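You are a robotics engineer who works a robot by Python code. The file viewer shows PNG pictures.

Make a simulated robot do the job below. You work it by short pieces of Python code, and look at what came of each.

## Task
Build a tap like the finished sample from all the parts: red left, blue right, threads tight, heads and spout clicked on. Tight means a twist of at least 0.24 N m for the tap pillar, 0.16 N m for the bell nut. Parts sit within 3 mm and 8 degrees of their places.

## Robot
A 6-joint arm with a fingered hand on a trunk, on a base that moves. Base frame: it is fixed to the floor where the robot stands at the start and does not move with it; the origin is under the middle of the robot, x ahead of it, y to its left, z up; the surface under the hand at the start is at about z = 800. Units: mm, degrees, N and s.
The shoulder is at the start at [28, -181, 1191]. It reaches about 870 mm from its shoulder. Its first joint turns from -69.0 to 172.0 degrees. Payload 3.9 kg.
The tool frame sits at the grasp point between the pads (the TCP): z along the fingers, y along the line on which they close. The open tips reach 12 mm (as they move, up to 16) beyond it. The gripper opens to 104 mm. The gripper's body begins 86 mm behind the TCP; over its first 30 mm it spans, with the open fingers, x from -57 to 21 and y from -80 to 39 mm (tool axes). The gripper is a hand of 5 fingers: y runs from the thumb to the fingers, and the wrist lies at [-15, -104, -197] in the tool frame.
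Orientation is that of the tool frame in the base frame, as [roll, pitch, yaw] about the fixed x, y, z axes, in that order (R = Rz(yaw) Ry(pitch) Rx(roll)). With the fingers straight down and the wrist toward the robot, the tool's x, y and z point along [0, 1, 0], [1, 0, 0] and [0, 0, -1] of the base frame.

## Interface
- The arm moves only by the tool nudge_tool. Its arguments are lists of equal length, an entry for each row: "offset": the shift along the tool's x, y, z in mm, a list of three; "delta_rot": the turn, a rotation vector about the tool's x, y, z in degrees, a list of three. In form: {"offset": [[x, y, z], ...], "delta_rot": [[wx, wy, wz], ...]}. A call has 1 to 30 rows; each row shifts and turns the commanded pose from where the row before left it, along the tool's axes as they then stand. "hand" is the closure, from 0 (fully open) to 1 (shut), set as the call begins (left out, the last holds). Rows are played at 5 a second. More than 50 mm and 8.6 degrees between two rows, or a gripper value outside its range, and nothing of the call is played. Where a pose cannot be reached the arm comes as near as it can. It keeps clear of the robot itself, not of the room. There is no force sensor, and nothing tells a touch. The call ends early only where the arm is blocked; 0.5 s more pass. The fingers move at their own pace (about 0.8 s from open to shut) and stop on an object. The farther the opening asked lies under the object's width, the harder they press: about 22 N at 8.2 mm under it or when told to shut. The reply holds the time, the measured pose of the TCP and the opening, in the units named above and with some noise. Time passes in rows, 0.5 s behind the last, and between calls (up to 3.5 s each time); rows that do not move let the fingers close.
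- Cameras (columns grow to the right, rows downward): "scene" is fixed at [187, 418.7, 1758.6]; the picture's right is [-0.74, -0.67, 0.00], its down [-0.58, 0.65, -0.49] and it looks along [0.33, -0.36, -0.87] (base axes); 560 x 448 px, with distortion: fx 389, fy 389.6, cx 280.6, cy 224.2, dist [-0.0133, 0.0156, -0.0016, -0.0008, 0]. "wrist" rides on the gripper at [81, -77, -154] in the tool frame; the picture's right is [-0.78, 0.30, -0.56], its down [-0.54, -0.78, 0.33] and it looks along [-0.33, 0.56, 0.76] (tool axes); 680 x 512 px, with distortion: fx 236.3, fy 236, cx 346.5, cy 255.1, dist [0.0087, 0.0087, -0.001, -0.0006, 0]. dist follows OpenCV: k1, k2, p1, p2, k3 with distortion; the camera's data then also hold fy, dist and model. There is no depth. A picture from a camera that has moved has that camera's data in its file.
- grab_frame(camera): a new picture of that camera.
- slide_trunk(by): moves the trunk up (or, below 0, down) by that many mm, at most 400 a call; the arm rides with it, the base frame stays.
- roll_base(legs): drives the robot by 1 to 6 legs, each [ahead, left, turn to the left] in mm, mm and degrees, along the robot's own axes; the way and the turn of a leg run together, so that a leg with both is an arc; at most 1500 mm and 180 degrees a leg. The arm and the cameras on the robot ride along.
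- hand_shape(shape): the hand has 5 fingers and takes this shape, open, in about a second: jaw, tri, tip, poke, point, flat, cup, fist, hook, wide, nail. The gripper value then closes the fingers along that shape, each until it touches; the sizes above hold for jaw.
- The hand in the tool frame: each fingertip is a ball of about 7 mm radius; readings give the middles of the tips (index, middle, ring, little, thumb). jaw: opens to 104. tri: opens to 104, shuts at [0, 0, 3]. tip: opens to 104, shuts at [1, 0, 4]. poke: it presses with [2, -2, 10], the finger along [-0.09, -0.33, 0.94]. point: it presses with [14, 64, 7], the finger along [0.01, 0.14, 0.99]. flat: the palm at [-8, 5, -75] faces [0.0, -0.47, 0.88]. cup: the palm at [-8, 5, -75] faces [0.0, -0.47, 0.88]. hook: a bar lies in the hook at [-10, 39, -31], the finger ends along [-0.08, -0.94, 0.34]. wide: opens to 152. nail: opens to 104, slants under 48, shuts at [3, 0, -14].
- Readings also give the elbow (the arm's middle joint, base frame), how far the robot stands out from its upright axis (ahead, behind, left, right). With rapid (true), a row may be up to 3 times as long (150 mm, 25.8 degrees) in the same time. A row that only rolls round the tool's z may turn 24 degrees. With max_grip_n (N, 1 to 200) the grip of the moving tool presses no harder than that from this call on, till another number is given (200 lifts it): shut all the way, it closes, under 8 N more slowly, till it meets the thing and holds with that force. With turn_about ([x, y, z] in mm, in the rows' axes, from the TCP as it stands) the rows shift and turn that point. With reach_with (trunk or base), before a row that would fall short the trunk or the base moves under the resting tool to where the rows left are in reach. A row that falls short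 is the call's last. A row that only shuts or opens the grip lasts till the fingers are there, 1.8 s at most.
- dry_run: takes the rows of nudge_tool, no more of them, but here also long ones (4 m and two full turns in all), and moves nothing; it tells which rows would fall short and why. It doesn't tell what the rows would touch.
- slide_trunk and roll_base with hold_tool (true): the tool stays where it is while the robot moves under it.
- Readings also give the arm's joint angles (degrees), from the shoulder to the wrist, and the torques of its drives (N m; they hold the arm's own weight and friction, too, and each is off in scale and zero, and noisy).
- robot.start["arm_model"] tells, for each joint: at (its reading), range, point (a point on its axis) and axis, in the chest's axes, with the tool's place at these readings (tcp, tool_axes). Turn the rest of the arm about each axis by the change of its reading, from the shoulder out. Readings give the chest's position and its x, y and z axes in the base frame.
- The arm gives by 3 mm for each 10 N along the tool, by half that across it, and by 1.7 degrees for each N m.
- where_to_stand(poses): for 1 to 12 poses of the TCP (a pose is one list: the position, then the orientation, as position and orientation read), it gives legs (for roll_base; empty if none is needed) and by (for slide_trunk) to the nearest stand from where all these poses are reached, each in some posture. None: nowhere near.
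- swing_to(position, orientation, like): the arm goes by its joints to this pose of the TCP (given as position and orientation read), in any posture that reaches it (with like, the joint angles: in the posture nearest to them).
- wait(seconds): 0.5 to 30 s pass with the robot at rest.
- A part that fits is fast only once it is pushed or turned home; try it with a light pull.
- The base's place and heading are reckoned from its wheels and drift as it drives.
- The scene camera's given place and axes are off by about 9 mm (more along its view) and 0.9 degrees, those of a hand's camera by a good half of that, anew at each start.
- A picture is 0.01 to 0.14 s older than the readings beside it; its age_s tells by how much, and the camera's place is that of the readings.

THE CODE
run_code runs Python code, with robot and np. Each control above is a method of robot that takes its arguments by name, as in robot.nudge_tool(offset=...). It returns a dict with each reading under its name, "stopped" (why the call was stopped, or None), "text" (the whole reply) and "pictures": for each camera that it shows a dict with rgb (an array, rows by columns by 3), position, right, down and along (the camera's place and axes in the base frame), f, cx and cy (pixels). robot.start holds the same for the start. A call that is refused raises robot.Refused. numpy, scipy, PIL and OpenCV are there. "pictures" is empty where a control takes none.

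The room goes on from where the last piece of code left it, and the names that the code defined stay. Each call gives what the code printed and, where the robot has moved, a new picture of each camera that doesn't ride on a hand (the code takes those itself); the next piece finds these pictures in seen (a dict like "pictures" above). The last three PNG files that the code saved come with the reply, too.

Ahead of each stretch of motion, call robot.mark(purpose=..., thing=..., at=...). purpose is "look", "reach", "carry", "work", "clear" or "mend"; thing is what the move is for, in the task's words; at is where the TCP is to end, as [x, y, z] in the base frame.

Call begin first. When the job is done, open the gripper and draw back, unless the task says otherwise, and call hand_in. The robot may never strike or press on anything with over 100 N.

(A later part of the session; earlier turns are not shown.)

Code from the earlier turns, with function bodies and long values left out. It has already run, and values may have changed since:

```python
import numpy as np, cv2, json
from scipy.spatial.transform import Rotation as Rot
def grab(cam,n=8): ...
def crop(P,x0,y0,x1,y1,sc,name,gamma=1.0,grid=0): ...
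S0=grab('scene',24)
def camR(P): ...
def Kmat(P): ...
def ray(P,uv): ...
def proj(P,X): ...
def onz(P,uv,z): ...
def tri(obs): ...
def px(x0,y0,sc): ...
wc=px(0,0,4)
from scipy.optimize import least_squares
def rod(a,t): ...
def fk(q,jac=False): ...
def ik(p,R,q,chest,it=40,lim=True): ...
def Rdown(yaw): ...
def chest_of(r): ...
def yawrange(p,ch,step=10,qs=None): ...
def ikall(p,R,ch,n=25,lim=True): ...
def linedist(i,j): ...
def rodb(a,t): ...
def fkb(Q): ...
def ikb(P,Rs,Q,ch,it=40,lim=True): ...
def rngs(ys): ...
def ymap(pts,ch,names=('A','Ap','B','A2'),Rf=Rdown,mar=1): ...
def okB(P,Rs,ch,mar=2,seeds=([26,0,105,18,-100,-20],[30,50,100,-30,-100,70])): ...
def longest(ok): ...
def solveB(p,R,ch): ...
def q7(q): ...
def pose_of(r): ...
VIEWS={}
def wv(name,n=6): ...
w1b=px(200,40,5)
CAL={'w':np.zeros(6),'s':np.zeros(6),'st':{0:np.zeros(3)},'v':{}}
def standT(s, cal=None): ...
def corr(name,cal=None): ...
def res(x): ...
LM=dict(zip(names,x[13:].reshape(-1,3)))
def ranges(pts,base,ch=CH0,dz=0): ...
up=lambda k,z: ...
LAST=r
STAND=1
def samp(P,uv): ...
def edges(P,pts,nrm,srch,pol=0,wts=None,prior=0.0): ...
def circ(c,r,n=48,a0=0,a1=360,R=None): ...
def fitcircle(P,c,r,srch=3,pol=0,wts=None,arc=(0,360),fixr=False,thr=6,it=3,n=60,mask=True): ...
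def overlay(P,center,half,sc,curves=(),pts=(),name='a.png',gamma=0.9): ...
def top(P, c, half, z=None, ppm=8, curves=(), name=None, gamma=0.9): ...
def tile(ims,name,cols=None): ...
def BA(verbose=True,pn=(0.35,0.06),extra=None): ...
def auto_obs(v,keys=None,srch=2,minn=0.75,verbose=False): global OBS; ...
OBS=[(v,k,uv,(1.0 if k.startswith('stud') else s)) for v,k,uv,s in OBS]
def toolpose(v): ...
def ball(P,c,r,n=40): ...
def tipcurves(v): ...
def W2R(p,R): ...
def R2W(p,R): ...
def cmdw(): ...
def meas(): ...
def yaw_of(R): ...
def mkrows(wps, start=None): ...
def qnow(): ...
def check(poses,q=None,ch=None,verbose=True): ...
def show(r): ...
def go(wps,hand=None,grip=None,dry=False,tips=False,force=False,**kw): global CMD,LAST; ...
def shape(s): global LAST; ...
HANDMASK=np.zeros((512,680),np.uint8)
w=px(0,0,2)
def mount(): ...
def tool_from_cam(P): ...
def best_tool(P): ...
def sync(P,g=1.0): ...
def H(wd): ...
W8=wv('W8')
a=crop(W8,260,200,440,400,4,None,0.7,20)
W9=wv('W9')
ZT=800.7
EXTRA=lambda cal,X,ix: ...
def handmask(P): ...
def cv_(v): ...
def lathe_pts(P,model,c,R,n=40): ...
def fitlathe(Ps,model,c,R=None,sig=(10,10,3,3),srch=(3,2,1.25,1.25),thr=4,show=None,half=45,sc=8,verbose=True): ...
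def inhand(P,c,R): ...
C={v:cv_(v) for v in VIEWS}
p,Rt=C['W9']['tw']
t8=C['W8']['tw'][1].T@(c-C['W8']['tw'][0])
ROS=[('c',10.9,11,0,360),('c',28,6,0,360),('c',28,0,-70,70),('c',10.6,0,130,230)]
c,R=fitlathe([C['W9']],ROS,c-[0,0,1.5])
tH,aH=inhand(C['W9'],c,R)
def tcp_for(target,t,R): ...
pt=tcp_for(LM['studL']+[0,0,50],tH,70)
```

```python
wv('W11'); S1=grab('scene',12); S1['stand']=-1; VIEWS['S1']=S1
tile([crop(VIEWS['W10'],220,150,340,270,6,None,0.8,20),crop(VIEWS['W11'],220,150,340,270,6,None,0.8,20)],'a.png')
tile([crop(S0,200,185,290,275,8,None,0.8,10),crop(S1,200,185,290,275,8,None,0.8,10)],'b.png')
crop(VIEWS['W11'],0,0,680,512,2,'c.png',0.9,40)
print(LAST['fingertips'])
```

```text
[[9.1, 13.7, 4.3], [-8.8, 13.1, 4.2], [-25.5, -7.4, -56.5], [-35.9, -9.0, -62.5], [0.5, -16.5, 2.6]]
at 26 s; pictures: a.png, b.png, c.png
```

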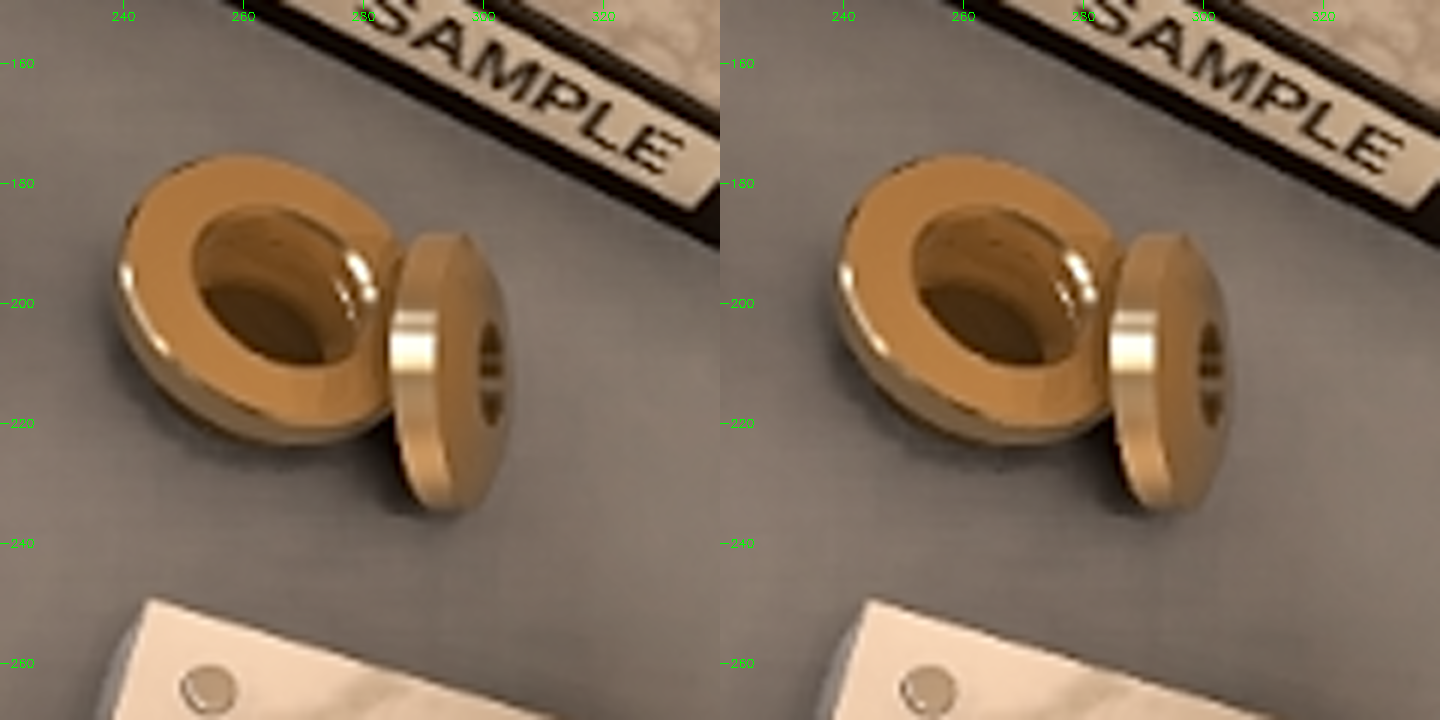

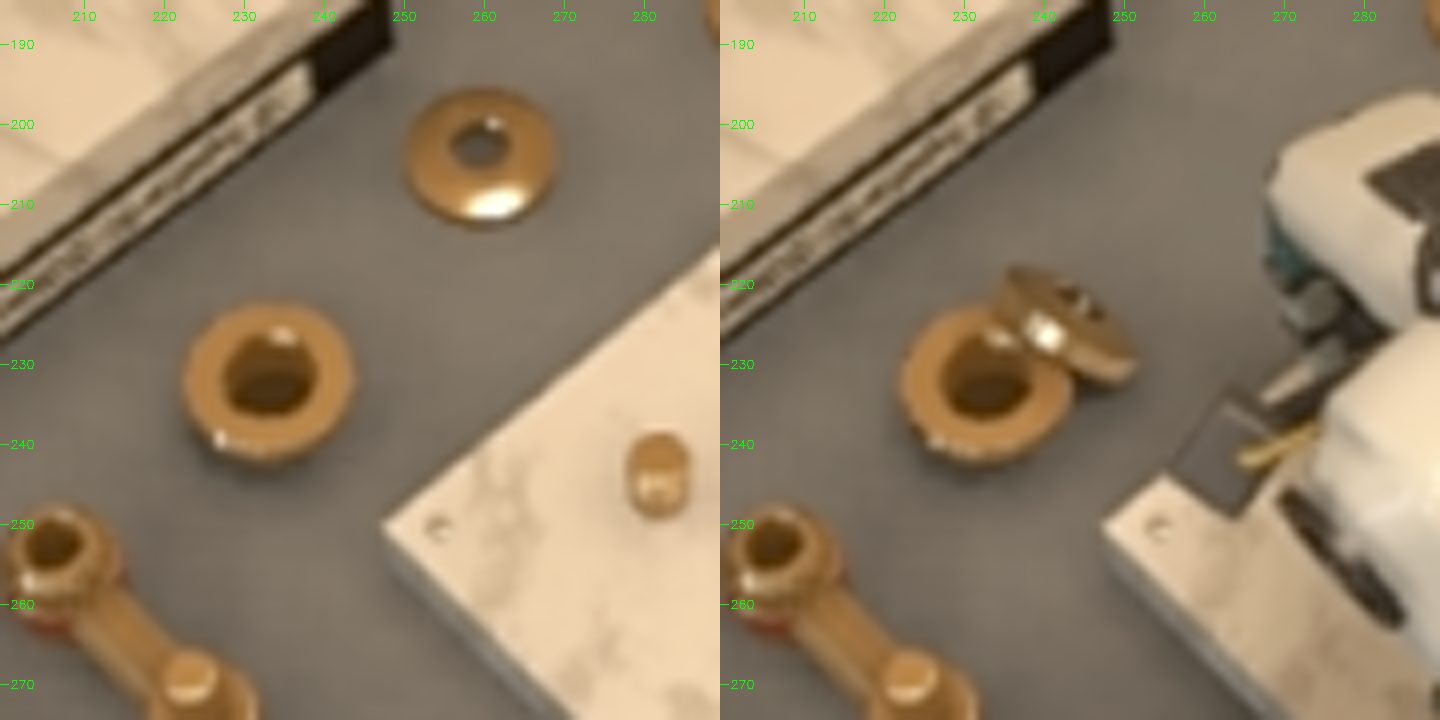

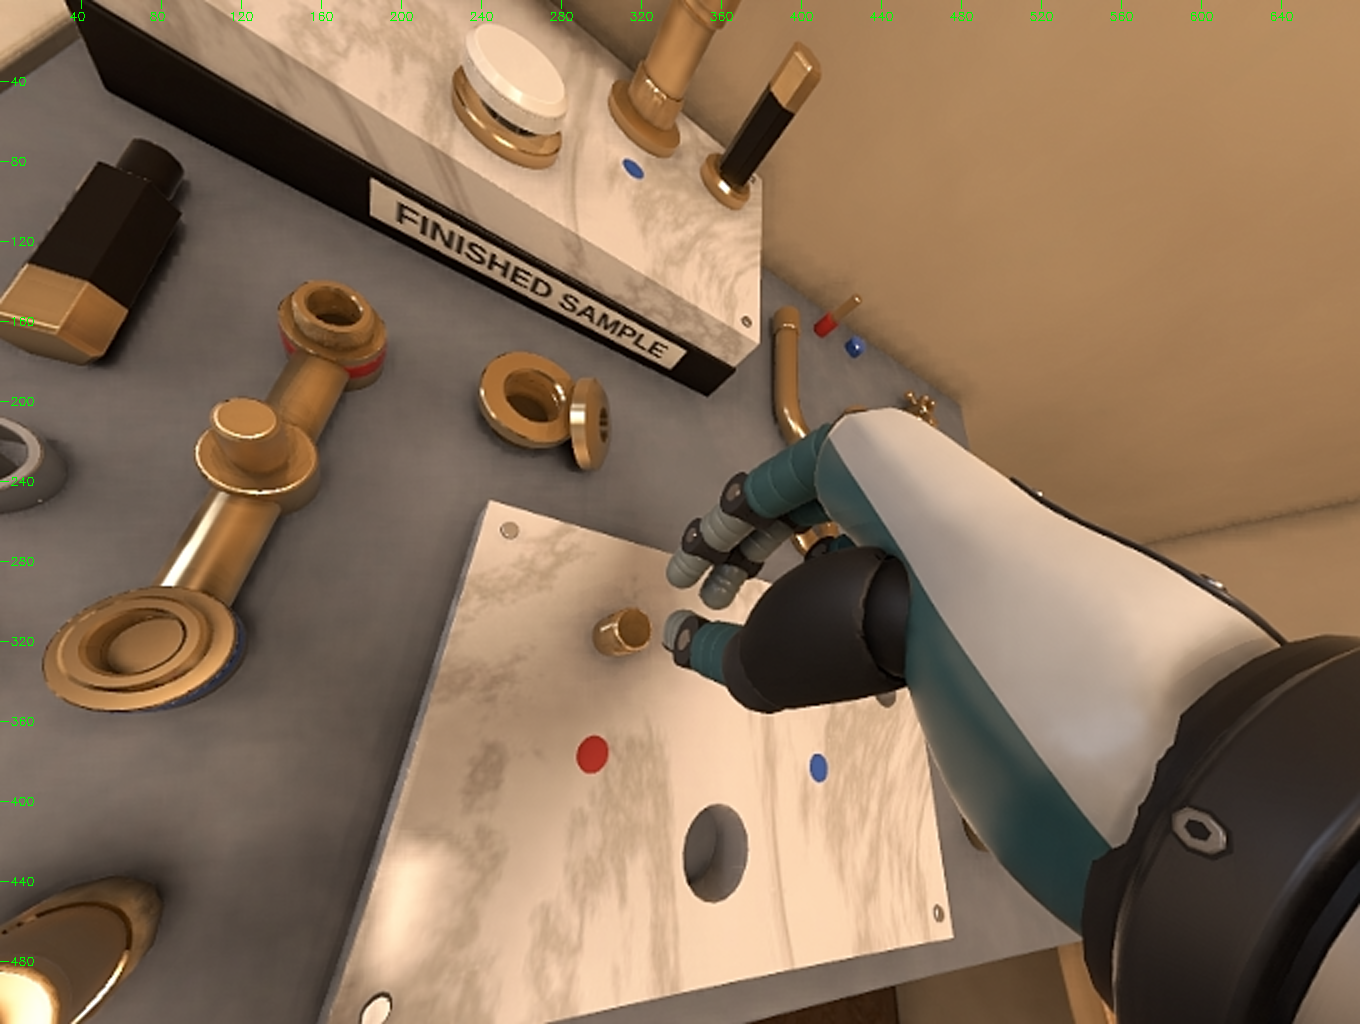

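```python
def tipcurves(P,r=7):
    p,R=P['tw'];return [ball(P,p+R@np.array(t),r) for t in P['read']['fingertips']]
print(auto_obs('W11',srch=3,verbose=True))
for k,uv in {'cFL':w(490,500),'sFL':w(509,529),'cNR':w(953,938),'sNR':w(938,913),'tab':w(707,396),'smp_sNR':w(746,321),'redstem':w(856,300),'bluecap':w(857,344)}.items():
    if not any(o[0]=='W11' and o[1]==k for o in OBS): OBS.append(('W11',k,uv,0.6))
so=BA(extra=EXTRA)
ims=[]
for v in ('W4','W7','W8','W9'):
    P=cv_(v);tc=tipcurves(P); ims.append(overlay(P,tc[0].mean(0)*.5+tc[1].mean(0)*.5,25,7,tc,name=None,gamma=0.7))
for v in ('W4','W7','W8','W9'):
    P=cv_(v);tc=tipcurves(P); ims.append(overlay(P,tc[4].mean(0),25,7,tc,name=None,gamma=0.7))
tile(ims,'a.png',4)
P=cv_('W1');tc=tipcurves(P)
tile([overlay(P,tc[1].mean(0),35,10,tc,name=None,gamma=0.7),overlay(P,tc[4].mean(0),35,10,tc,name=None,gamma=0.7)],'b.png')
```

```text
W11 reddot [-0.56 -0.84  0.  ] 8.0 0.12 1.0
W11 bluedot [-0.54 -1.92  0.  ] 7.86 0.09 0.9166666666666666
W11 drain [-0.54 -0.9   0.  ] 20.51 0.08 1.0
W11 smp_blue [ 1.81 -0.83  0.  ] 7.81 0.1 1.0
W11 sFL [ 0.2  -0.56  0.  ] 4.66 0.13 1.0
['reddot', 'bluedot', 'drain', 'smp_blue', 'sFL']
w [-2.69  0.96  8.71  0.12 -0.27 -0.05] [0.72 0.49 0.83 0.07 0.07 0.09]
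s [ -3.2  -12.9   -7.19   0.01  -0.12  -0.73] [2.9  2.97 2.38 0.16 0.14 0.11]
st {1: array([ -2.94, -10.52,  -0.14])} cost 93.2 174
reddot [444.78  76.9  828.18] [0.76 0.75 0.93]
studL [499.43  73.71 854.99] [0.88 0.96 1.29]
studR [490.01 -75.85 854.99] [0.82 1.07 1.29]
drain [399.9    4.56 828.11] [0.65 0.68 0.93]
shole [ 485.15 -149.07  828.14] [0.47 0.51 0.93]
spacing 149.85043887123925
at 26 s; pictures: a.png, b.png
```

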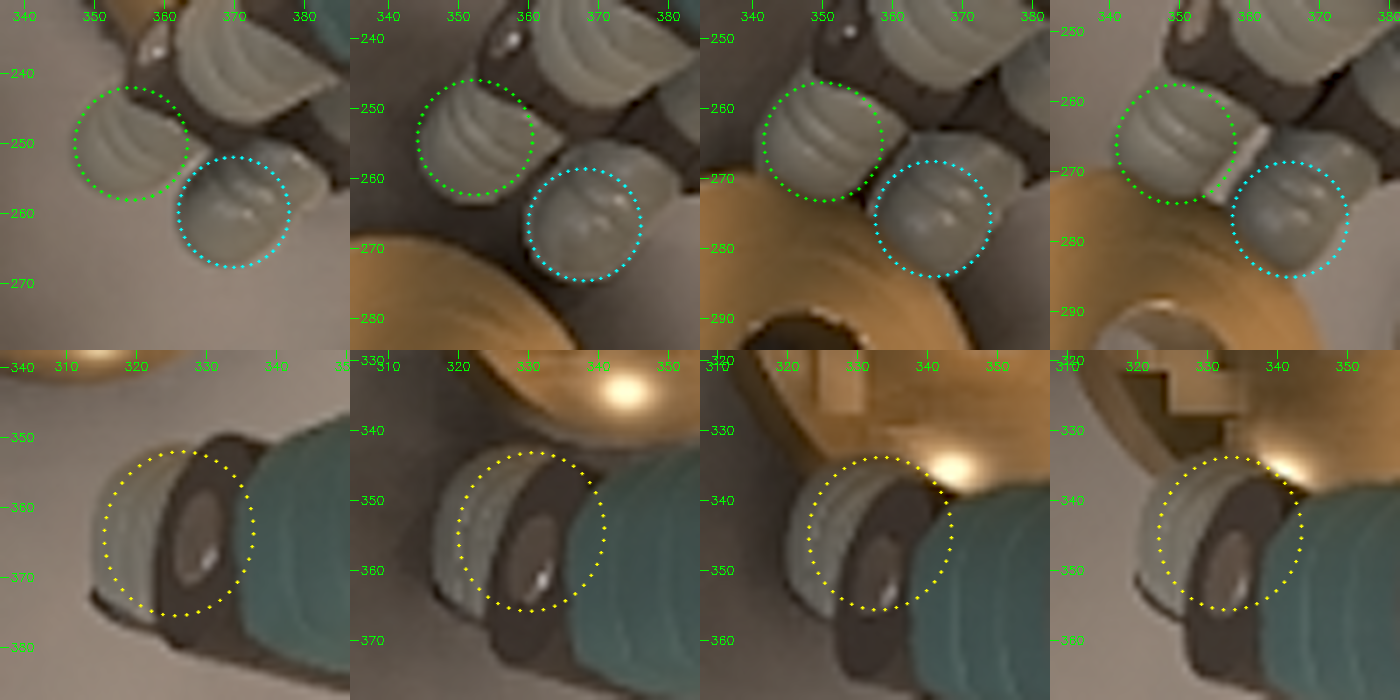

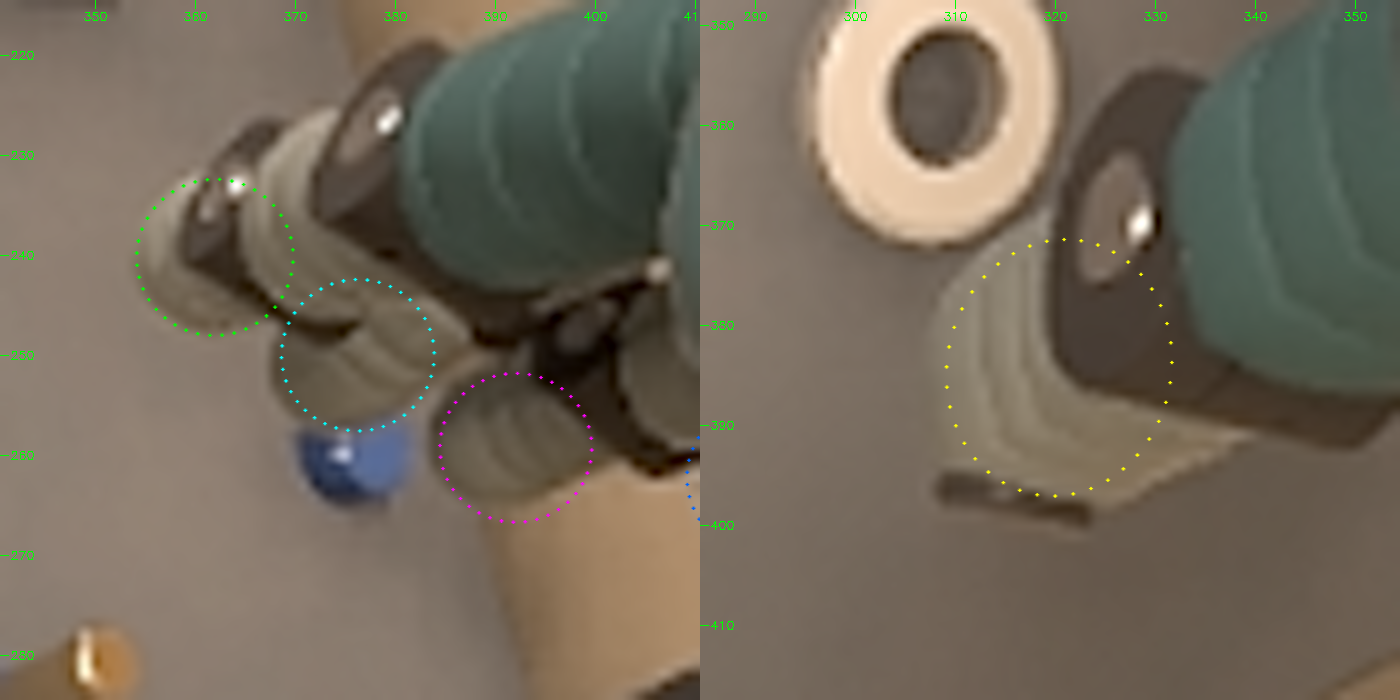

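```python
def Rn(n):
    n=np.array(n,float);n/=np.linalg.norm(n); a=np.cross([0,0,1.],n); s=np.linalg.norm(a)
    return np.eye(3) if s<1e-9 else rod(a/s,np.arctan2(s,n[2]))
P=cv_('W11');S=cv_('S1')
print(tri([(P,np.array([301,212.])),(S,np.array([244.3,222.2]))]))
ROS2=[('c',10.9,11,0,360),('c',28,6,-100,100),('c',28,0,-80,80)]
h=tri([(P,np.array([301,212.])),(S,np.array([244.3,222.2]))])[0]
n0=np.array([-0.12,-0.93,0.35]); 
c,R=fitlathe([P,S],ROS2,h-11*n0/np.linalg.norm(n0),Rn(n0),sig=(5,5,5,10),srch=(2.5,2,1.5,1.25,1.25),show='a.png',half=30,sc=11); print(R[:,2])
print('lowest',c[2]-28*np.hypot(R[0,2],R[1,2]))
f=fitcircle(cv_('W3'),LM['flange'],31);print(f['c'],f['r'])
```

```text
(array([628.5 ,  88.94, 824.26]), [array([0.3, 0.1]), array([-0.1,  0.1])])
fit c [625.73  99.41 821.11] tilt [-0.78  1.16] sd [1.7  0.85 2.36 0.81 1.76] rms 0.23 inl 42/50
[-0.11 -0.92  0.36]
lowest 795.0354417184355
[627.91 132.   828.53] 28.376989597812205
at 26 s; pictures: a.png
```

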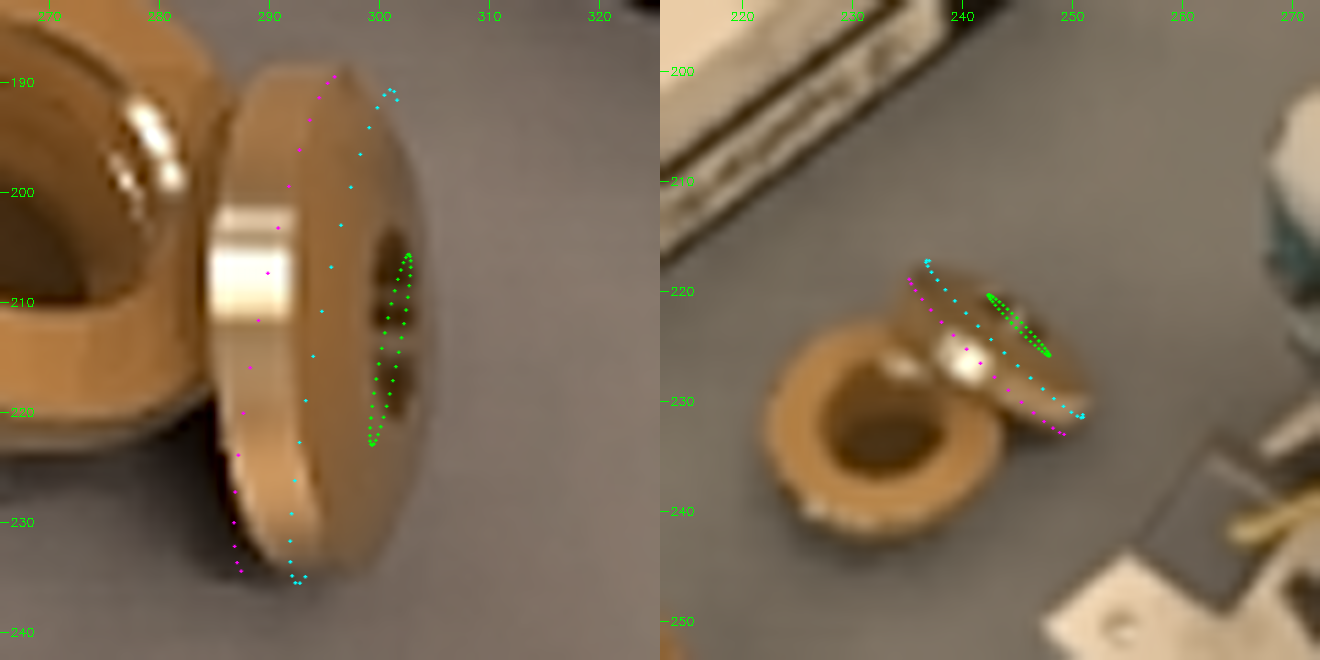

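```python
def clickfit(obs,circles,c,R,par0,sigp,extra=None):
    # obs: (P, circle index, uv list); circles(par)-> list of (r,z)
    def pose(x): return c+x[:3],Rot.from_rotvec(np.radians([x[3],x[4],0])).as_matrix()@R
    def f(x):
        cc,RR=pose(x); cs=circles(x[5:]); r=[]
        for P,i,uvs in obs:
            q=proj(P,circ(cc+RR@[0,0,cs[i][1]],cs[i][0],180,R=RR)); q2=np.roll(q,-1,0); d=q2-q
            for u in uvs:
                t=np.clip(((u-q)*d).sum(1)/(d*d).sum(1),0,1); e=u-q-t[:,None]*d; k=np.argmin((e*e).sum(1)); r.append(np.sign(d[k,0]*e[k,1]-d[k,1]*e[k,0])*np.linalg.norm(e[k])/0.3)
        r=np.r_[r,(x[5:]-par0)/sigp]
        return r if extra is None else np.r_[r,extra(cc,RR,x[5:])]
    so=least_squares(f,np.r_[np.zeros(5),par0],loss='soft_l1'); cc,RR=pose(so.x); print(cc,RR[:,2],so.x[5:],'rms',0.3*np.sqrt(np.mean(so.fun**2)),np.sqrt(np.diag(np.linalg.pinv(so.jac.T@so.jac))))
    return cc,RR,so.x[5:]
a=px(266,182,11); b=px(212.5-0.5,193,11)
A=lambda L_:[a(*p) for p in L_]; B=lambda L_:[b(p[0]-660,p[1]) for p in L_]
obs=[(P,0,A([(208,260),(211,330),(220,430),(237,510),(220,150),(240,90)])),(P,1,A([(294,230),(294,300),(300,400),(318,510),(305,140),(325,85)])),(P,2,A([(376,280),(378,350),(392,228),(412,300),(412,380),(397,421)])),
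(S,1,B([(985,335),(1040,368),(1085,385),(940,298)])),(S,0,B([(950,372),(1010,405),(1055,418)]))]
n0=np.array([0.05,-0.87,0.49])
c,R,par=clickfit(obs,lambda p:[(28,0),(28,p[0]),(10.9,p[1])],h-11*n0,Rn(n0),np.array([6.5,11]),np.array([1.5,1.]),extra=lambda c,R,p:[(c[2]-28*np.hypot(R[0,2],R[1,2])-800)/0.7])
ROS2=[('c',10.9,par[1],0,360),('c',28,par[0],-100,100),('c',28,0,-80,80)]
c1,R1=fitlathe([P,S],ROS2,c,R,sig=(2,2,1,3),srch=(1.25,1.25),show='a.png',half=30,sc=11); print(R1[:,2])
```

```text
[625.93 101.83 823.36] [-0.01 -0.84  0.55] [ 8.46 12.94] rms 0.6057505304561389 [0.75 0.48 0.74 0.83 1.33 0.24 0.37]
fit c [625.39 101.57 822.97] tilt [-0.7   0.09] sd [0.66 0.35 0.9  0.48 0.98] rms 0.30 inl 83/92
[-0.01 -0.83  0.56]
at 26 s; pictures: a.png
```

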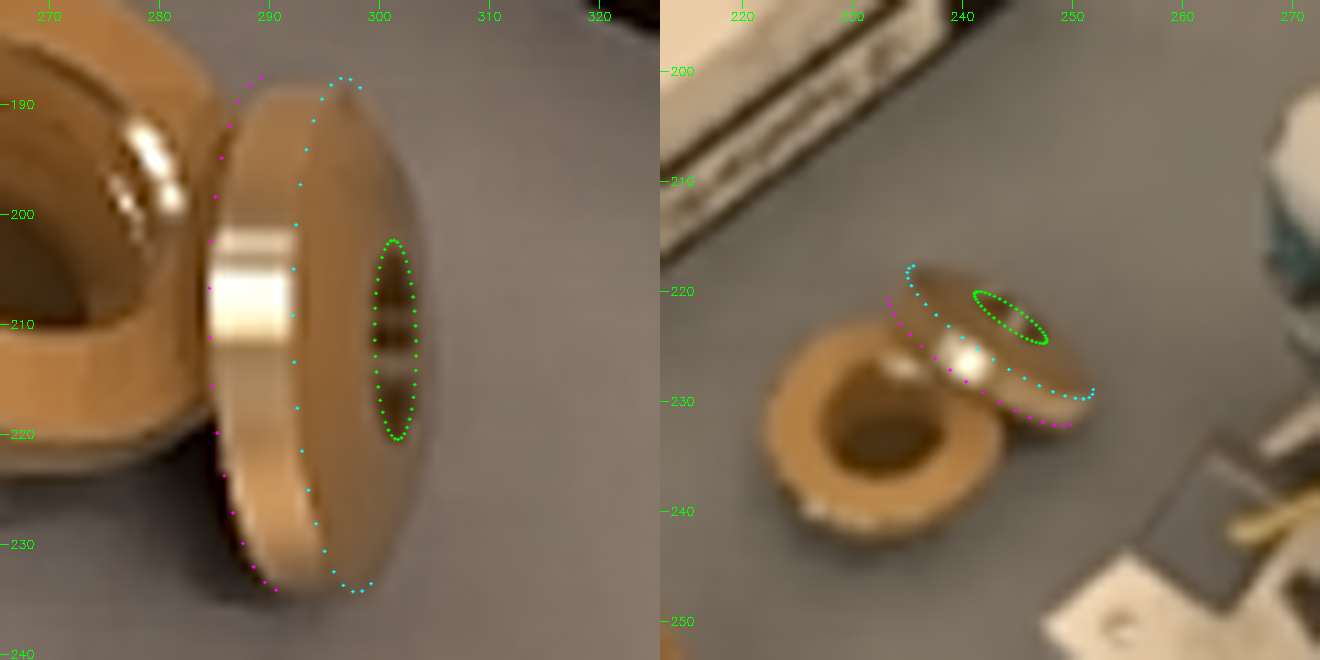

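```python
def Rtool(zdir,ydir):
    z=np.array(zdir,float);z/=np.linalg.norm(z);y=np.array(ydir,float);y=y-z*(y@z);y/=np.linalg.norm(y);return np.stack([np.cross(y,z),y,z],1)
cR1,RR1=c1,R1
tl=np.radians(49); Rg=Rtool([0.01,np.sin(tl),-np.cos(tl)],[1,0,0])
def grasp_pose(c,R,Rg,h=3.5,tip=(0,-0.4,4)): return c+R[:,2]*h-Rg@np.array(tip)
pg=grasp_pose(cR1,RR1,Rg); pre=pg-Rg[:,2]*50; print(pg,pre)
mid=Rot.from_matrix([Rdown(70),Rg]).mean().as_matrix()
wps=[((570,60,915),mid),(pre+[0,0,25],Rg),(pre,Rg,15)]
go(wps+[(pg,Rg)],dry=True)
```

```text
[625.73  95.64 827.55] [625.23  57.91 860.35]
model q min [ 29.  17.  51.  11. -98.  -5.] max [ 49.  31. 109.  73. -68.  26.] bad []
12 rows; every row is in reach
at 26 s; pictures: scene
```

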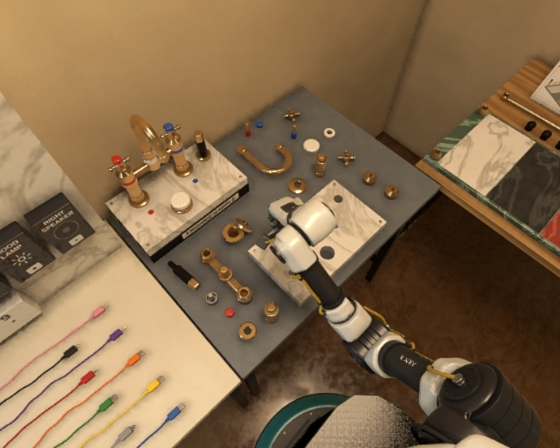

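```python
TH=np.radians(-3.63); PR=rod(np.array([0,0,1.]),TH)   # plate axes
OBST={}
def ocyl(k,xy,r,z1): OBST[k]=('c',np.array(xy[:2],float),r,z1)
def obox(k,c,hx,hy,z1,z0=0,th=TH): OBST[k]=('b',np.array(c[:2],float),(hx,hy),z1,z0,th)
obox('table',(615,-20),305,400,799); obox('plate',(449,-17.5),100,170,828.5); obox('sample',(820,156),100,170,869); obox('wall',(1420,-40),500,1500,3000)
obox('smp_tap',(872,173),30,110,1060); obox('smp_spout',(825,175),65,14,1130); ocyl('smp_spray',(856,24),22,975); ocyl('smp_plug',(766,180),29,895)
for k,r_,z in [('studL',10,855),('studR',10,855),('pil1',20,883),('pil2',20,883),('flange',29,828),('ros2',28,811),('plug',25,812),('bell1',21,828),('bell2',21,828),('head1',32,832),('head2',32,832),('holder',25,825),('strainer',18,828),('redcap',11,813),('bluecap',11,813),('ring',18,808),('redstem',9,856),('bluestem',9,856),('brR',21,845),('brB',21,845),('brC',21,850)]: ocyl(k,LM[k],r_,z)
def odist(o,X):
    if o[0]=='c':
        dr=np.linalg.norm(X[:,:2]-o[1],axis=1)-o[2]; dz=X[:,2]-o[3]; d=np.c_[dr,dz]
    else:
        q=(X[:,:2]-o[1])@rod(np.array([0,0,1.]),o[5])[:2,:2]; d=np.c_[np.abs(q)-o[2],np.maximum(X[:,2]-o[3],o[4]-X[:,2])]
    return np.linalg.norm(np.maximum(d,0),axis=1)+np.minimum(d.max(1),0)
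def hand_spheres(wd=60,shape_='tri'):
    h=wd/2+7; S_=[]
    for x in ((8,-8) if shape_=='tri' else (3,)):
        S_+=[(x,h,4,7,'tip'),(x,h+3,-14,8,'fing'),(x,min(h,45)*.5+24,-35,9,'fing'),(x,30,-60,11,'fing')]
    S_+=[(0,-h,4,8,'tip'),(0,-h-3,-15,9,'thumb'),(0,-min(h,55)*.5-28,-40,13,'thumb'),(0,-52,-75,17,'thumb')]
    for x in ((-27,-44) if shape_=='tri' else (-10,-27,-44)): S_+=[(x,22,-33,10,'curl'),(x,0,-45,9,'curl'),(x-2,27,-62,12,'curl')]
    S_+=[(x,y,z,22,'body') for x in (-36,0) for y,z in ((15,-85),(-15,-105),(-50,-125))]+[(81,-77,-154,28,'cam'),(70,-90,-175,28,'cam'),(35,-85,-165,20,'cam')]
    return S_
def clearance(poses,Q,wd=60,shape_='tri',skip=(),ch=None,lim=25,held=()):
    ch=ch or chest_of(LAST); best={}
    hs=hand_spheres(wd,shape_)+list(held); hp=np.array([s[:3] for s in hs],float)
    for i,((p,R),q) in enumerate(zip(poses,Q)):
        _,_,_,pt=fk(q,True); pt=[ch[0]+ch[1]@a for a in pt]
        X=[p+hp@R.T];rr=[s[3] for s in hs];nm=[s[4] for s in hs]
        for a,b,r_,n_ in ((pt[1],pt[2],55,'upper'),(pt[2],pt[3],52,'elbow'),(pt[3],pt[4],45,'fore'),(pt[4],p+R@[-15,-70,-150],42,'wrist')):
            t=np.linspace(0,1,7)[:,None]; X.append(a+(b-a)*t); rr+=[r_]*7; nm+=[n_]*7
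        X=np.concatenate(X); Rs,ts=standT(STAND); X=X@Rs.T+ts; rr=np.array(rr)
        for k,o in OBST.items():
            if k in skip: continue
            d=odist(o,X)-rr
            for j in np.argsort(d)[:6]:
                if d[j]<lim and d[j]<best.get((k,nm[j]),(1e9,))[0]: best[(k,nm[j])]=(round(d[j]),i)
    print('clear',', '.join('%s/%s %d@%d'%(k[0],k[1],v[0],v[1]) for k,v in sorted(best.items(),key=lambda a:a[1])))
def plan(wps,wd=60,shape_=None,skip=(),held=(),lim=20):
    off,rot,poses=mkrows(wps); Q,bad=check(poses); clearance(poses,Q,wd,shape_ or ('tri' if LAST['shape']=='tri' else 'tip'),skip,held=held,lim=lim); print(len(off),'rows'); return Q
plan(wps+[(pg,Rg)],70)
robot.mark(purpose='mend',thing='base ring that fell',at=W2R(pg,Rg)[0].round().tolist())
r=go(wps,hand=H(70),grip=200,tips=True)
wv('W12'); crop(VIEWS['W12'],0,0,680,512,2,'a.png',0.9,40)
```

```text
model q min [ 29.  17.  51.  11. -98.  -5.] max [ 49.  31. 109.  73. -68.  26.] bad []
clear table/curl 7@11, table/tip 13@11, flange/tip 14@11, plate/thumb 17@11, plate/tip 19@11
12 rows
t 28.8 pos [624.32  57.78 861.2 ] yaw 89.8 dev [-0.91 -0.13  0.85] rdev [-0.1   0.31  0.12] w 66.4 stop None
   q [47.5, 28.9, 0.0, 53.8, 72.4, -72.1, -3.1] tau [16.98, 7.0, 0.31, 6.56, 0.27, 0.5, -0.05]
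   tips [[9.4, 42.2, 4.0], [-8.3, 41.7, 3.9], [-25.3, -7.5, -55.3], [-35.9, -9.0, -62.5], [0.5, -43.1, 3.0]]
at 29 s; pictures: scene, a.png
```

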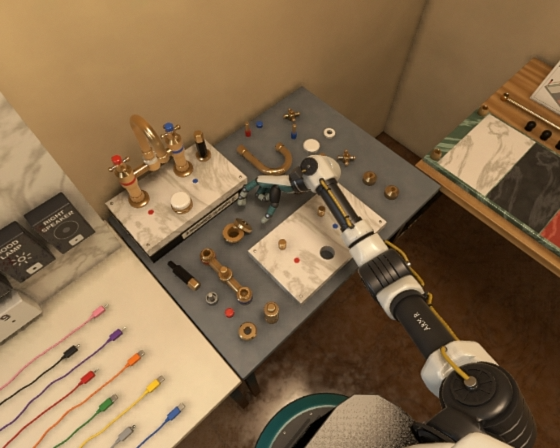

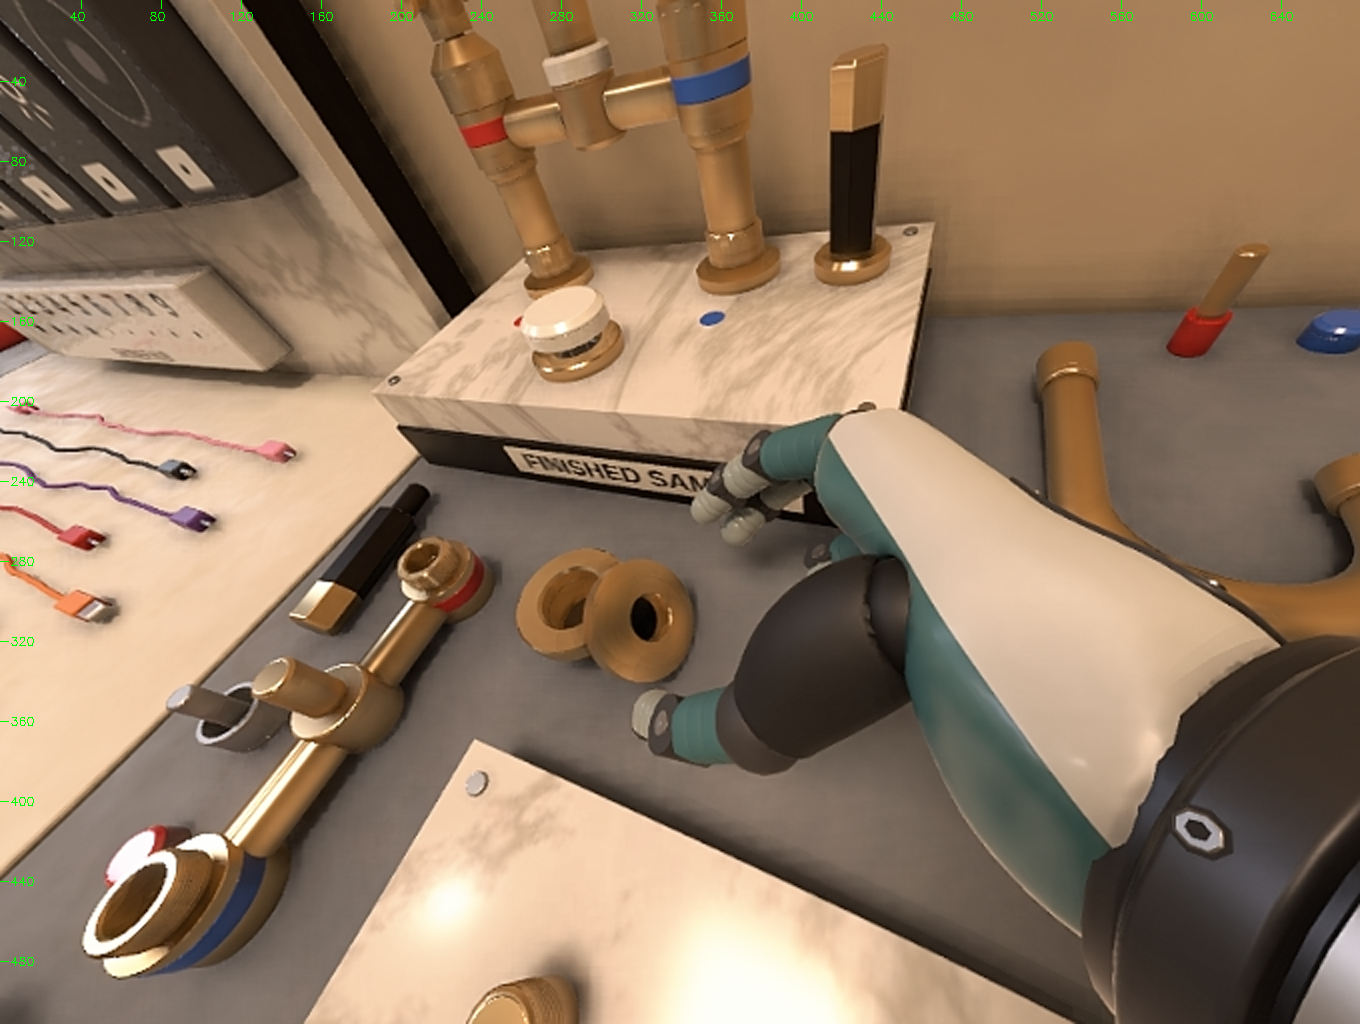

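```python
crop(VIEWS['W12'],180,90,480,280,4,'b.png',0.9,20)
for k,uv in {'cFL':w(474,740),'sFL':w(477,783),'smp_sNL':w(394,380),'smp_sFR':w(911,231),'redstem':w(1253,248)}.items(): OBS.append(('W12',k,uv,0.6))
BA(False,extra=EXTRA); print(auto_obs('W12',srch=3,verbose=True))
EXTRA=lambda cal,X,ix: np.array([(X[ix['tab'],2]-799.5)/1.5])
so=BA(extra=EXTRA); print(LM['tab'],LM['ros1'],LM['smp_blue'],CAL['v']['W12'])
ROS=[('c',10.9,12.3,0,360),('c',28,8,0,360),('c',28,0,-70,70),('c',10.6,0,130,230)]
ROS2=[('c',10.9,12.3,0,360),('c',28,8,-100,100),('c',28,0,-70,70)]
c1,R1=fitlathe([cv_('W12'),cv_('W11')],ROS2+[('c',28,8,100,260)],cR1,RR1,sig=(2,2,2,3),srch=(2,1.25,1.25),show='a.png',half=36,sc=9); print(R1[:,2])
```

```text
W12 smp_blue [0.26 0.06 0.  ] 7.81 0.12 1.0
['smp_blue']
w [-1.31  0.27  7.19  0.08 -0.26  0.01] [0.53 0.44 0.56 0.06 0.07 0.08]
s [ -3.6  -13.9   -8.62   0.04  -0.1   -0.66] [2.86 2.93 2.15 0.15 0.14 0.1 ]
st {1: array([ -2.5 , -10.68,  -0.13])} cost 111.3 186
reddot [445.25  76.74 830.42] [0.68 0.73 0.64]
studL [499.89  73.48 857.23] [0.82 0.94 1.09]
studR [490.31 -76.04 857.22] [0.8  1.07 1.09]
drain [400.3    4.47 830.34] [0.59 0.66 0.64]
shole [ 485.36 -149.24  830.37] [0.45 0.5  0.64]
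spacing 149.83052823978272
[708.37  -8.15 802.56] [649.33   6.89 812.72] [807.7  103.3  870.86] [ 0.07  0.29  0.29 -0.04 -0.02  0.04]
fit c [624.62 100.57 825.18] tilt [-0.35 -0.41] sd [0.21 0.12 0.19 0.37 0.81] rms 0.23 inl 68/73
[-0.01 -0.83  0.56]
at 29 s; pictures: b.png, a.png
```

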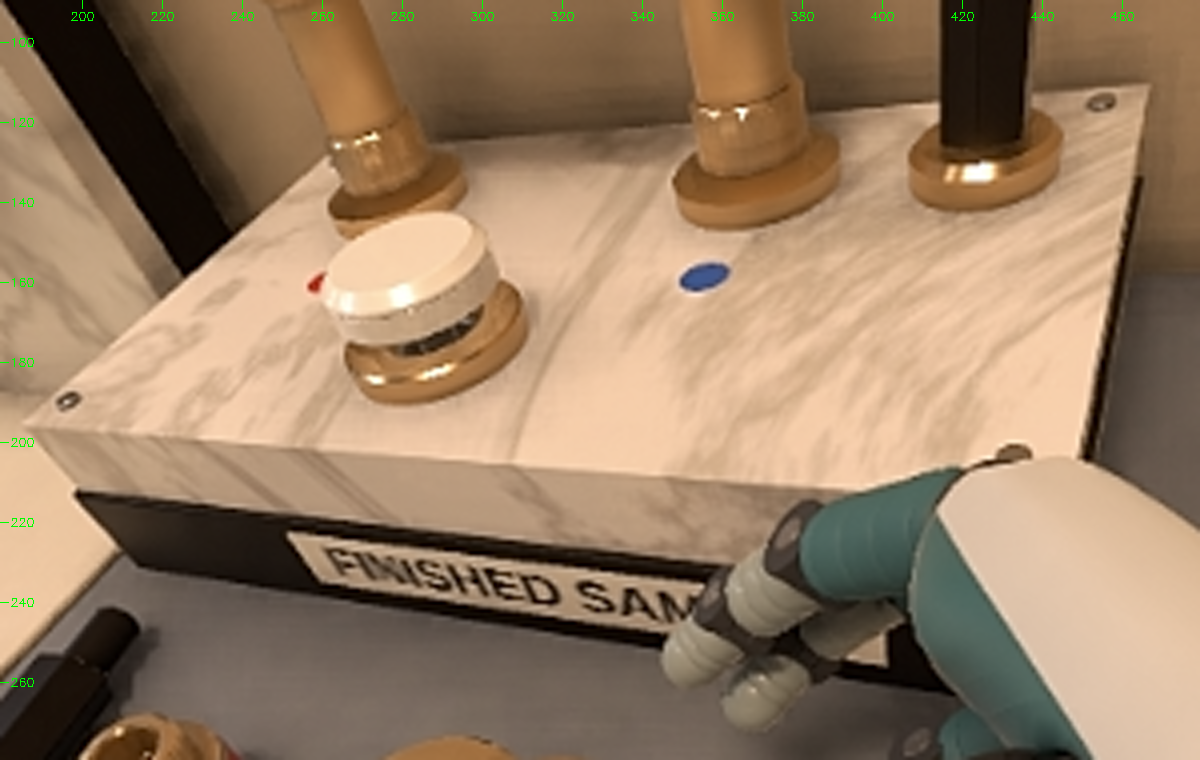

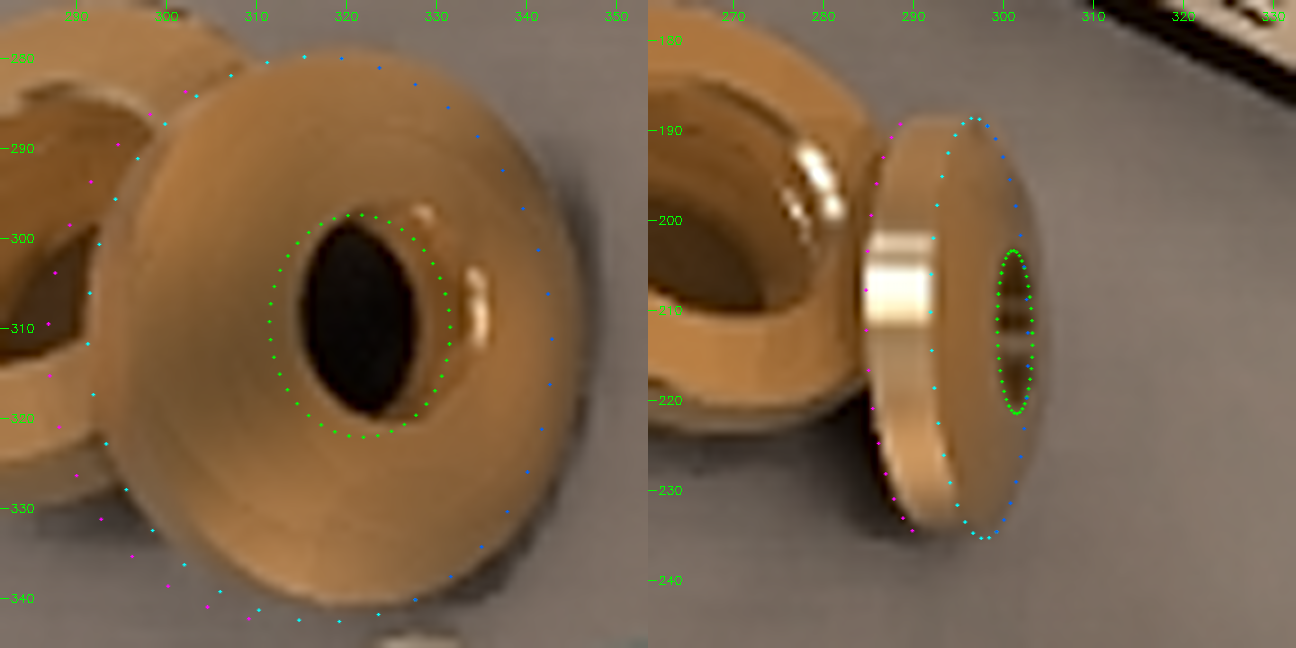

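```python
EXTRA=lambda cal,X,ix: np.array([(X[ix['ros1'],2]-812.8)/1.0])
so=BA(extra=EXTRA)
P12=cv_('W12');P11=cv_('W11')
a2=lambda X,Y: np.array([290+(X-166)/9,280+(Y-58)/9])
A2=lambda L_:[a2(*p) for p in L_]
obs=[(P11,0,A([(208,260),(211,330),(220,430),(237,510),(220,150),(240,90)])),(P11,1,A([(294,230),(294,300),(300,400),(318,510),(305,140),(325,85)])),(P11,2,A([(376,280),(378,350),(392,228),(412,300),(412,380),(397,421)])),
(P12,0,A2([(88,330),(92,260),(100,430),(150,520)])),(P12,1,A2([(584,330),(570,230),(520,130),(440,65),(565,450),(500,550),(400,603)])),(P12,2,A2([(300,310),(308,255),(345,220),(315,375),(370,419),(482,310)]))]
c,R,par=clickfit(obs,lambda p:[(p[2],0),(p[2],p[0]),(p[3],p[1])],c1,R1,np.array([8,12.3,28,10.9]),np.array([1.5,1.,.5,.3]))
print('lowest',c[2]-par[2]*np.hypot(R[0,2],R[1,2]))
tile([overlay(Pp,c+R[:,2]*6,36,9,[circ(c+R[:,2]*z,r_,60,R=R) for r_,z in [(par[3],par[1]),(par[2],par[0]),(par[2],0),(par[3],0)]],name=None) for Pp in (P12,P11)],'a.png')
```

```text
w [-1.16  0.1   6.94  0.08 -0.25  0.01] [0.52 0.44 0.55 0.06 0.07 0.08]
s [ -3.56 -14.    -8.54   0.05  -0.1   -0.66] [2.85 2.93 2.15 0.15 0.14 0.1 ]
st {1: array([ -2.57, -10.76,  -0.13])} cost 105.4 186
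reddot [445.28  76.66 830.88] [0.68 0.73 0.6 ]
studL [499.9   73.41 857.68] [0.82 0.94 1.07]
studR [490.32 -76.06 857.67] [0.8  1.07 1.08]
drain [400.34   4.42 830.8 ] [0.59 0.66 0.61]
shole [ 485.37 -149.23  830.83] [0.45 0.5  0.61]
spacing 149.77028980322623
[621.9  103.12 832.48] [-0.01 -0.83  0.56] [ 8.25 12.16 26.77 10.63] rms 0.28256227924028987 [0.2  0.2  0.26 0.62 0.81 0.21 0.28 0.18 0.2 ]
lowest 810.2920169725039
at 29 s; pictures: a.png
```

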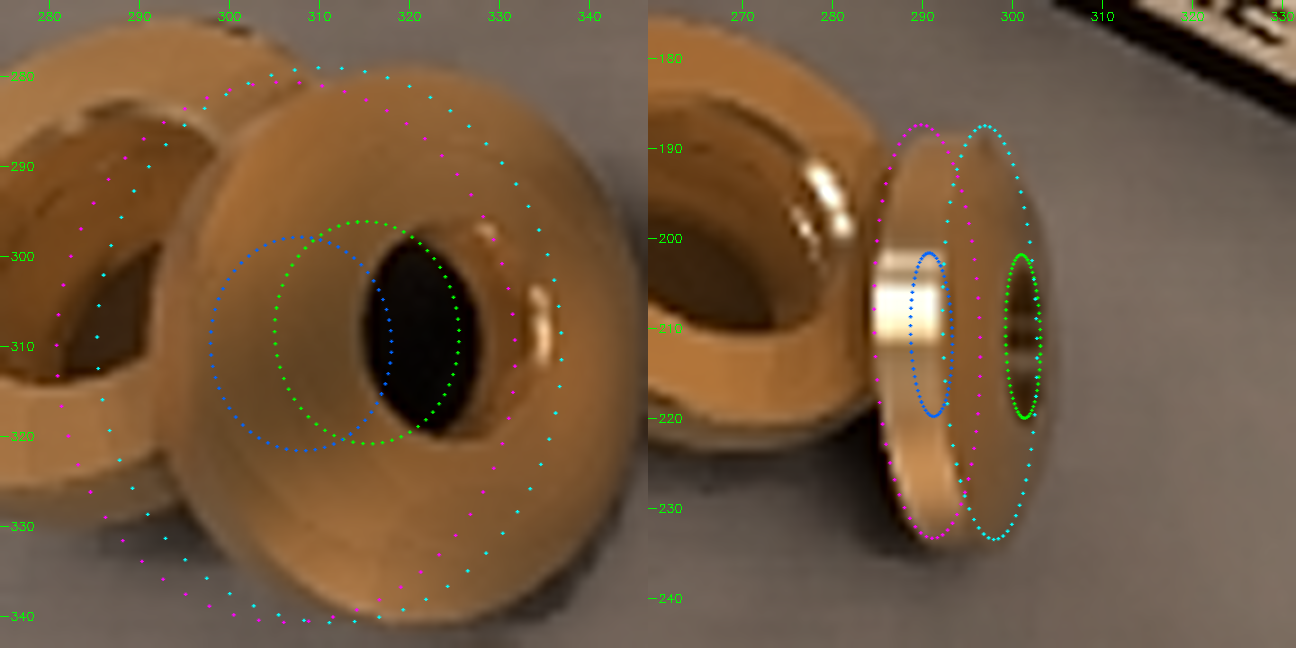

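```python
a2=lambda X,Y: np.array([300+(X-166)/9,280+(Y-58)/9])
obs=obs[:3]+[(P12,0,A2([(88,330),(92,260),(100,430),(150,520)])),(P12,1,A2([(584,330),(570,230),(520,130),(440,65),(565,450),(500,550),(400,603)])),(P12,2,A2([(300,310),(308,255),(345,220),(315,375),(370,419),(482,310)]))]
c,R,par=clickfit(obs,lambda p:[(p[2],0),(p[2],p[0]),(p[3],p[1])],c1,R1,np.array([8,12.3,28,10.9]),np.array([1.5,1.,.5,.3]))
print('lowest',c[2]-par[2]*np.hypot(R[0,2],R[1,2]))
tile([overlay(Pp,c+R[:,2]*6,36,9,[circ(c+R[:,2]*z,r_,60,R=R) for r_,z in [(par[3],par[1]),(par[2],par[0]),(par[2],0),(par[3],0)]],name=None) for Pp in (P12,P11)],'a.png')
```

```text
[628.23  99.36 821.84] [-0.01 -0.82  0.57] [ 8.66 12.31 28.43 11.22] rms 0.26599411353408775 [0.17 0.19 0.26 0.51 0.73 0.22 0.27 0.16 0.18]
lowest 798.491497323968
at 29 s; pictures: a.png
```

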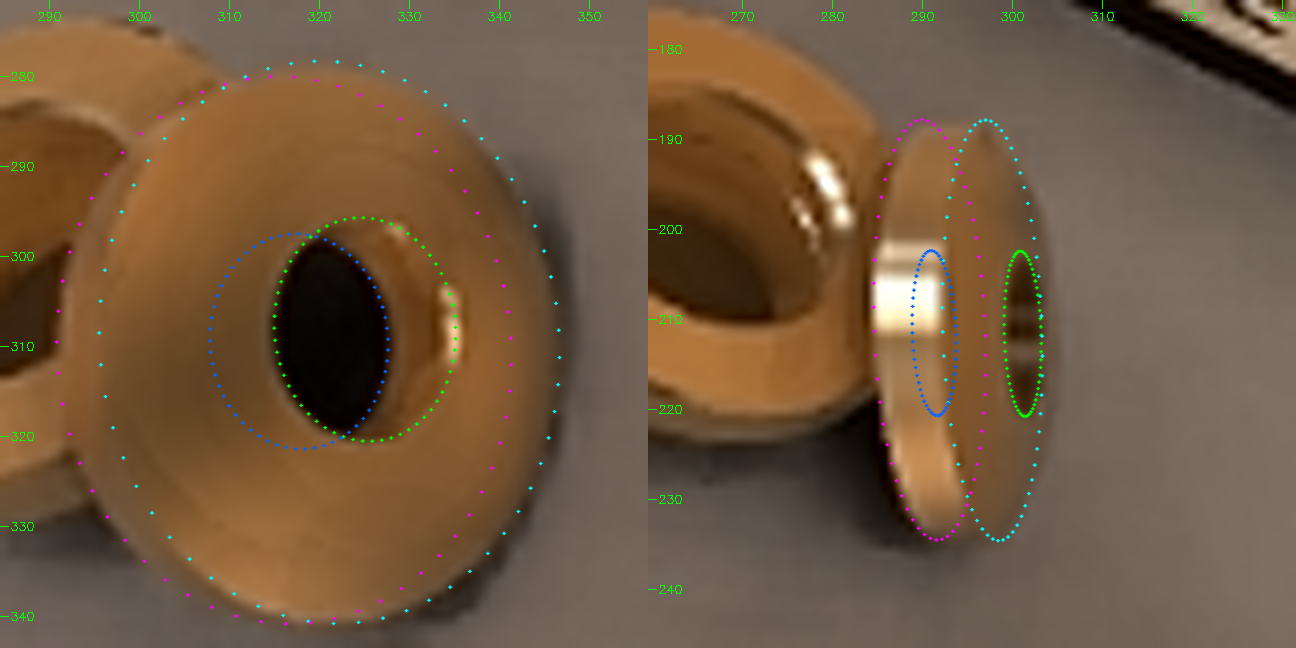

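```python
cR1,RR1=c,R
tl=np.radians(50.5); Rg=Rtool([0.01,np.sin(tl),-np.cos(tl)],[1,0,0])
pg=grasp_pose(cR1,RR1,Rg,h=3.2); print(pg)
plan([(pg,Rg,12)],70)
r=go([(pg-Rg[:,2]*12,Rg,14),(pg,Rg,6)],tips=True)
def look(name=None):
    name=name or 'W%d'%(max([int(k[1:]) for k in VIEWS if k[0]=='W'])+1); wv(name); print(name); return cv_(name)
P=look(); inhand(P,cR1,RR1); crop(P,280,220,400,380,7,'a.png',0.8,20)
```

```text
[628.56  93.64 826.21]
model q min [ 46.  25.  50.  73. -71.  -6.] max [ 48.  28.  51.  73. -68.  -5.] bad []
clear table/curl 4@4, table/tip 12@4, flange/tip 17@4, plate/thumb 20@4
5 rows
t 30.1 pos [628.07  93.74 824.7 ] yaw 89.9 dev [-0.49  0.1  -1.51] rdev [0.   0.24 0.16] w 66.4 stop None
   q [45.8, 25.0, 0.0, 51.9, 72.1, -68.3, -5.2] tau [16.97, 6.28, 0.33, 6.62, 0.3, 0.47, -0.04]
   tips [[9.4, 42.2, 4.0], [-8.3, 41.7, 3.9], [-25.3, -7.5, -55.3], [-35.9, -9.0, -62.5], [0.5, -43.1, 3.0]]
W13
in hand [0.65 0.86 6.94] axis [-0.08 -0.01 -1.  ] tilt 4.9
at 30 s; pictures: scene, a.png
```

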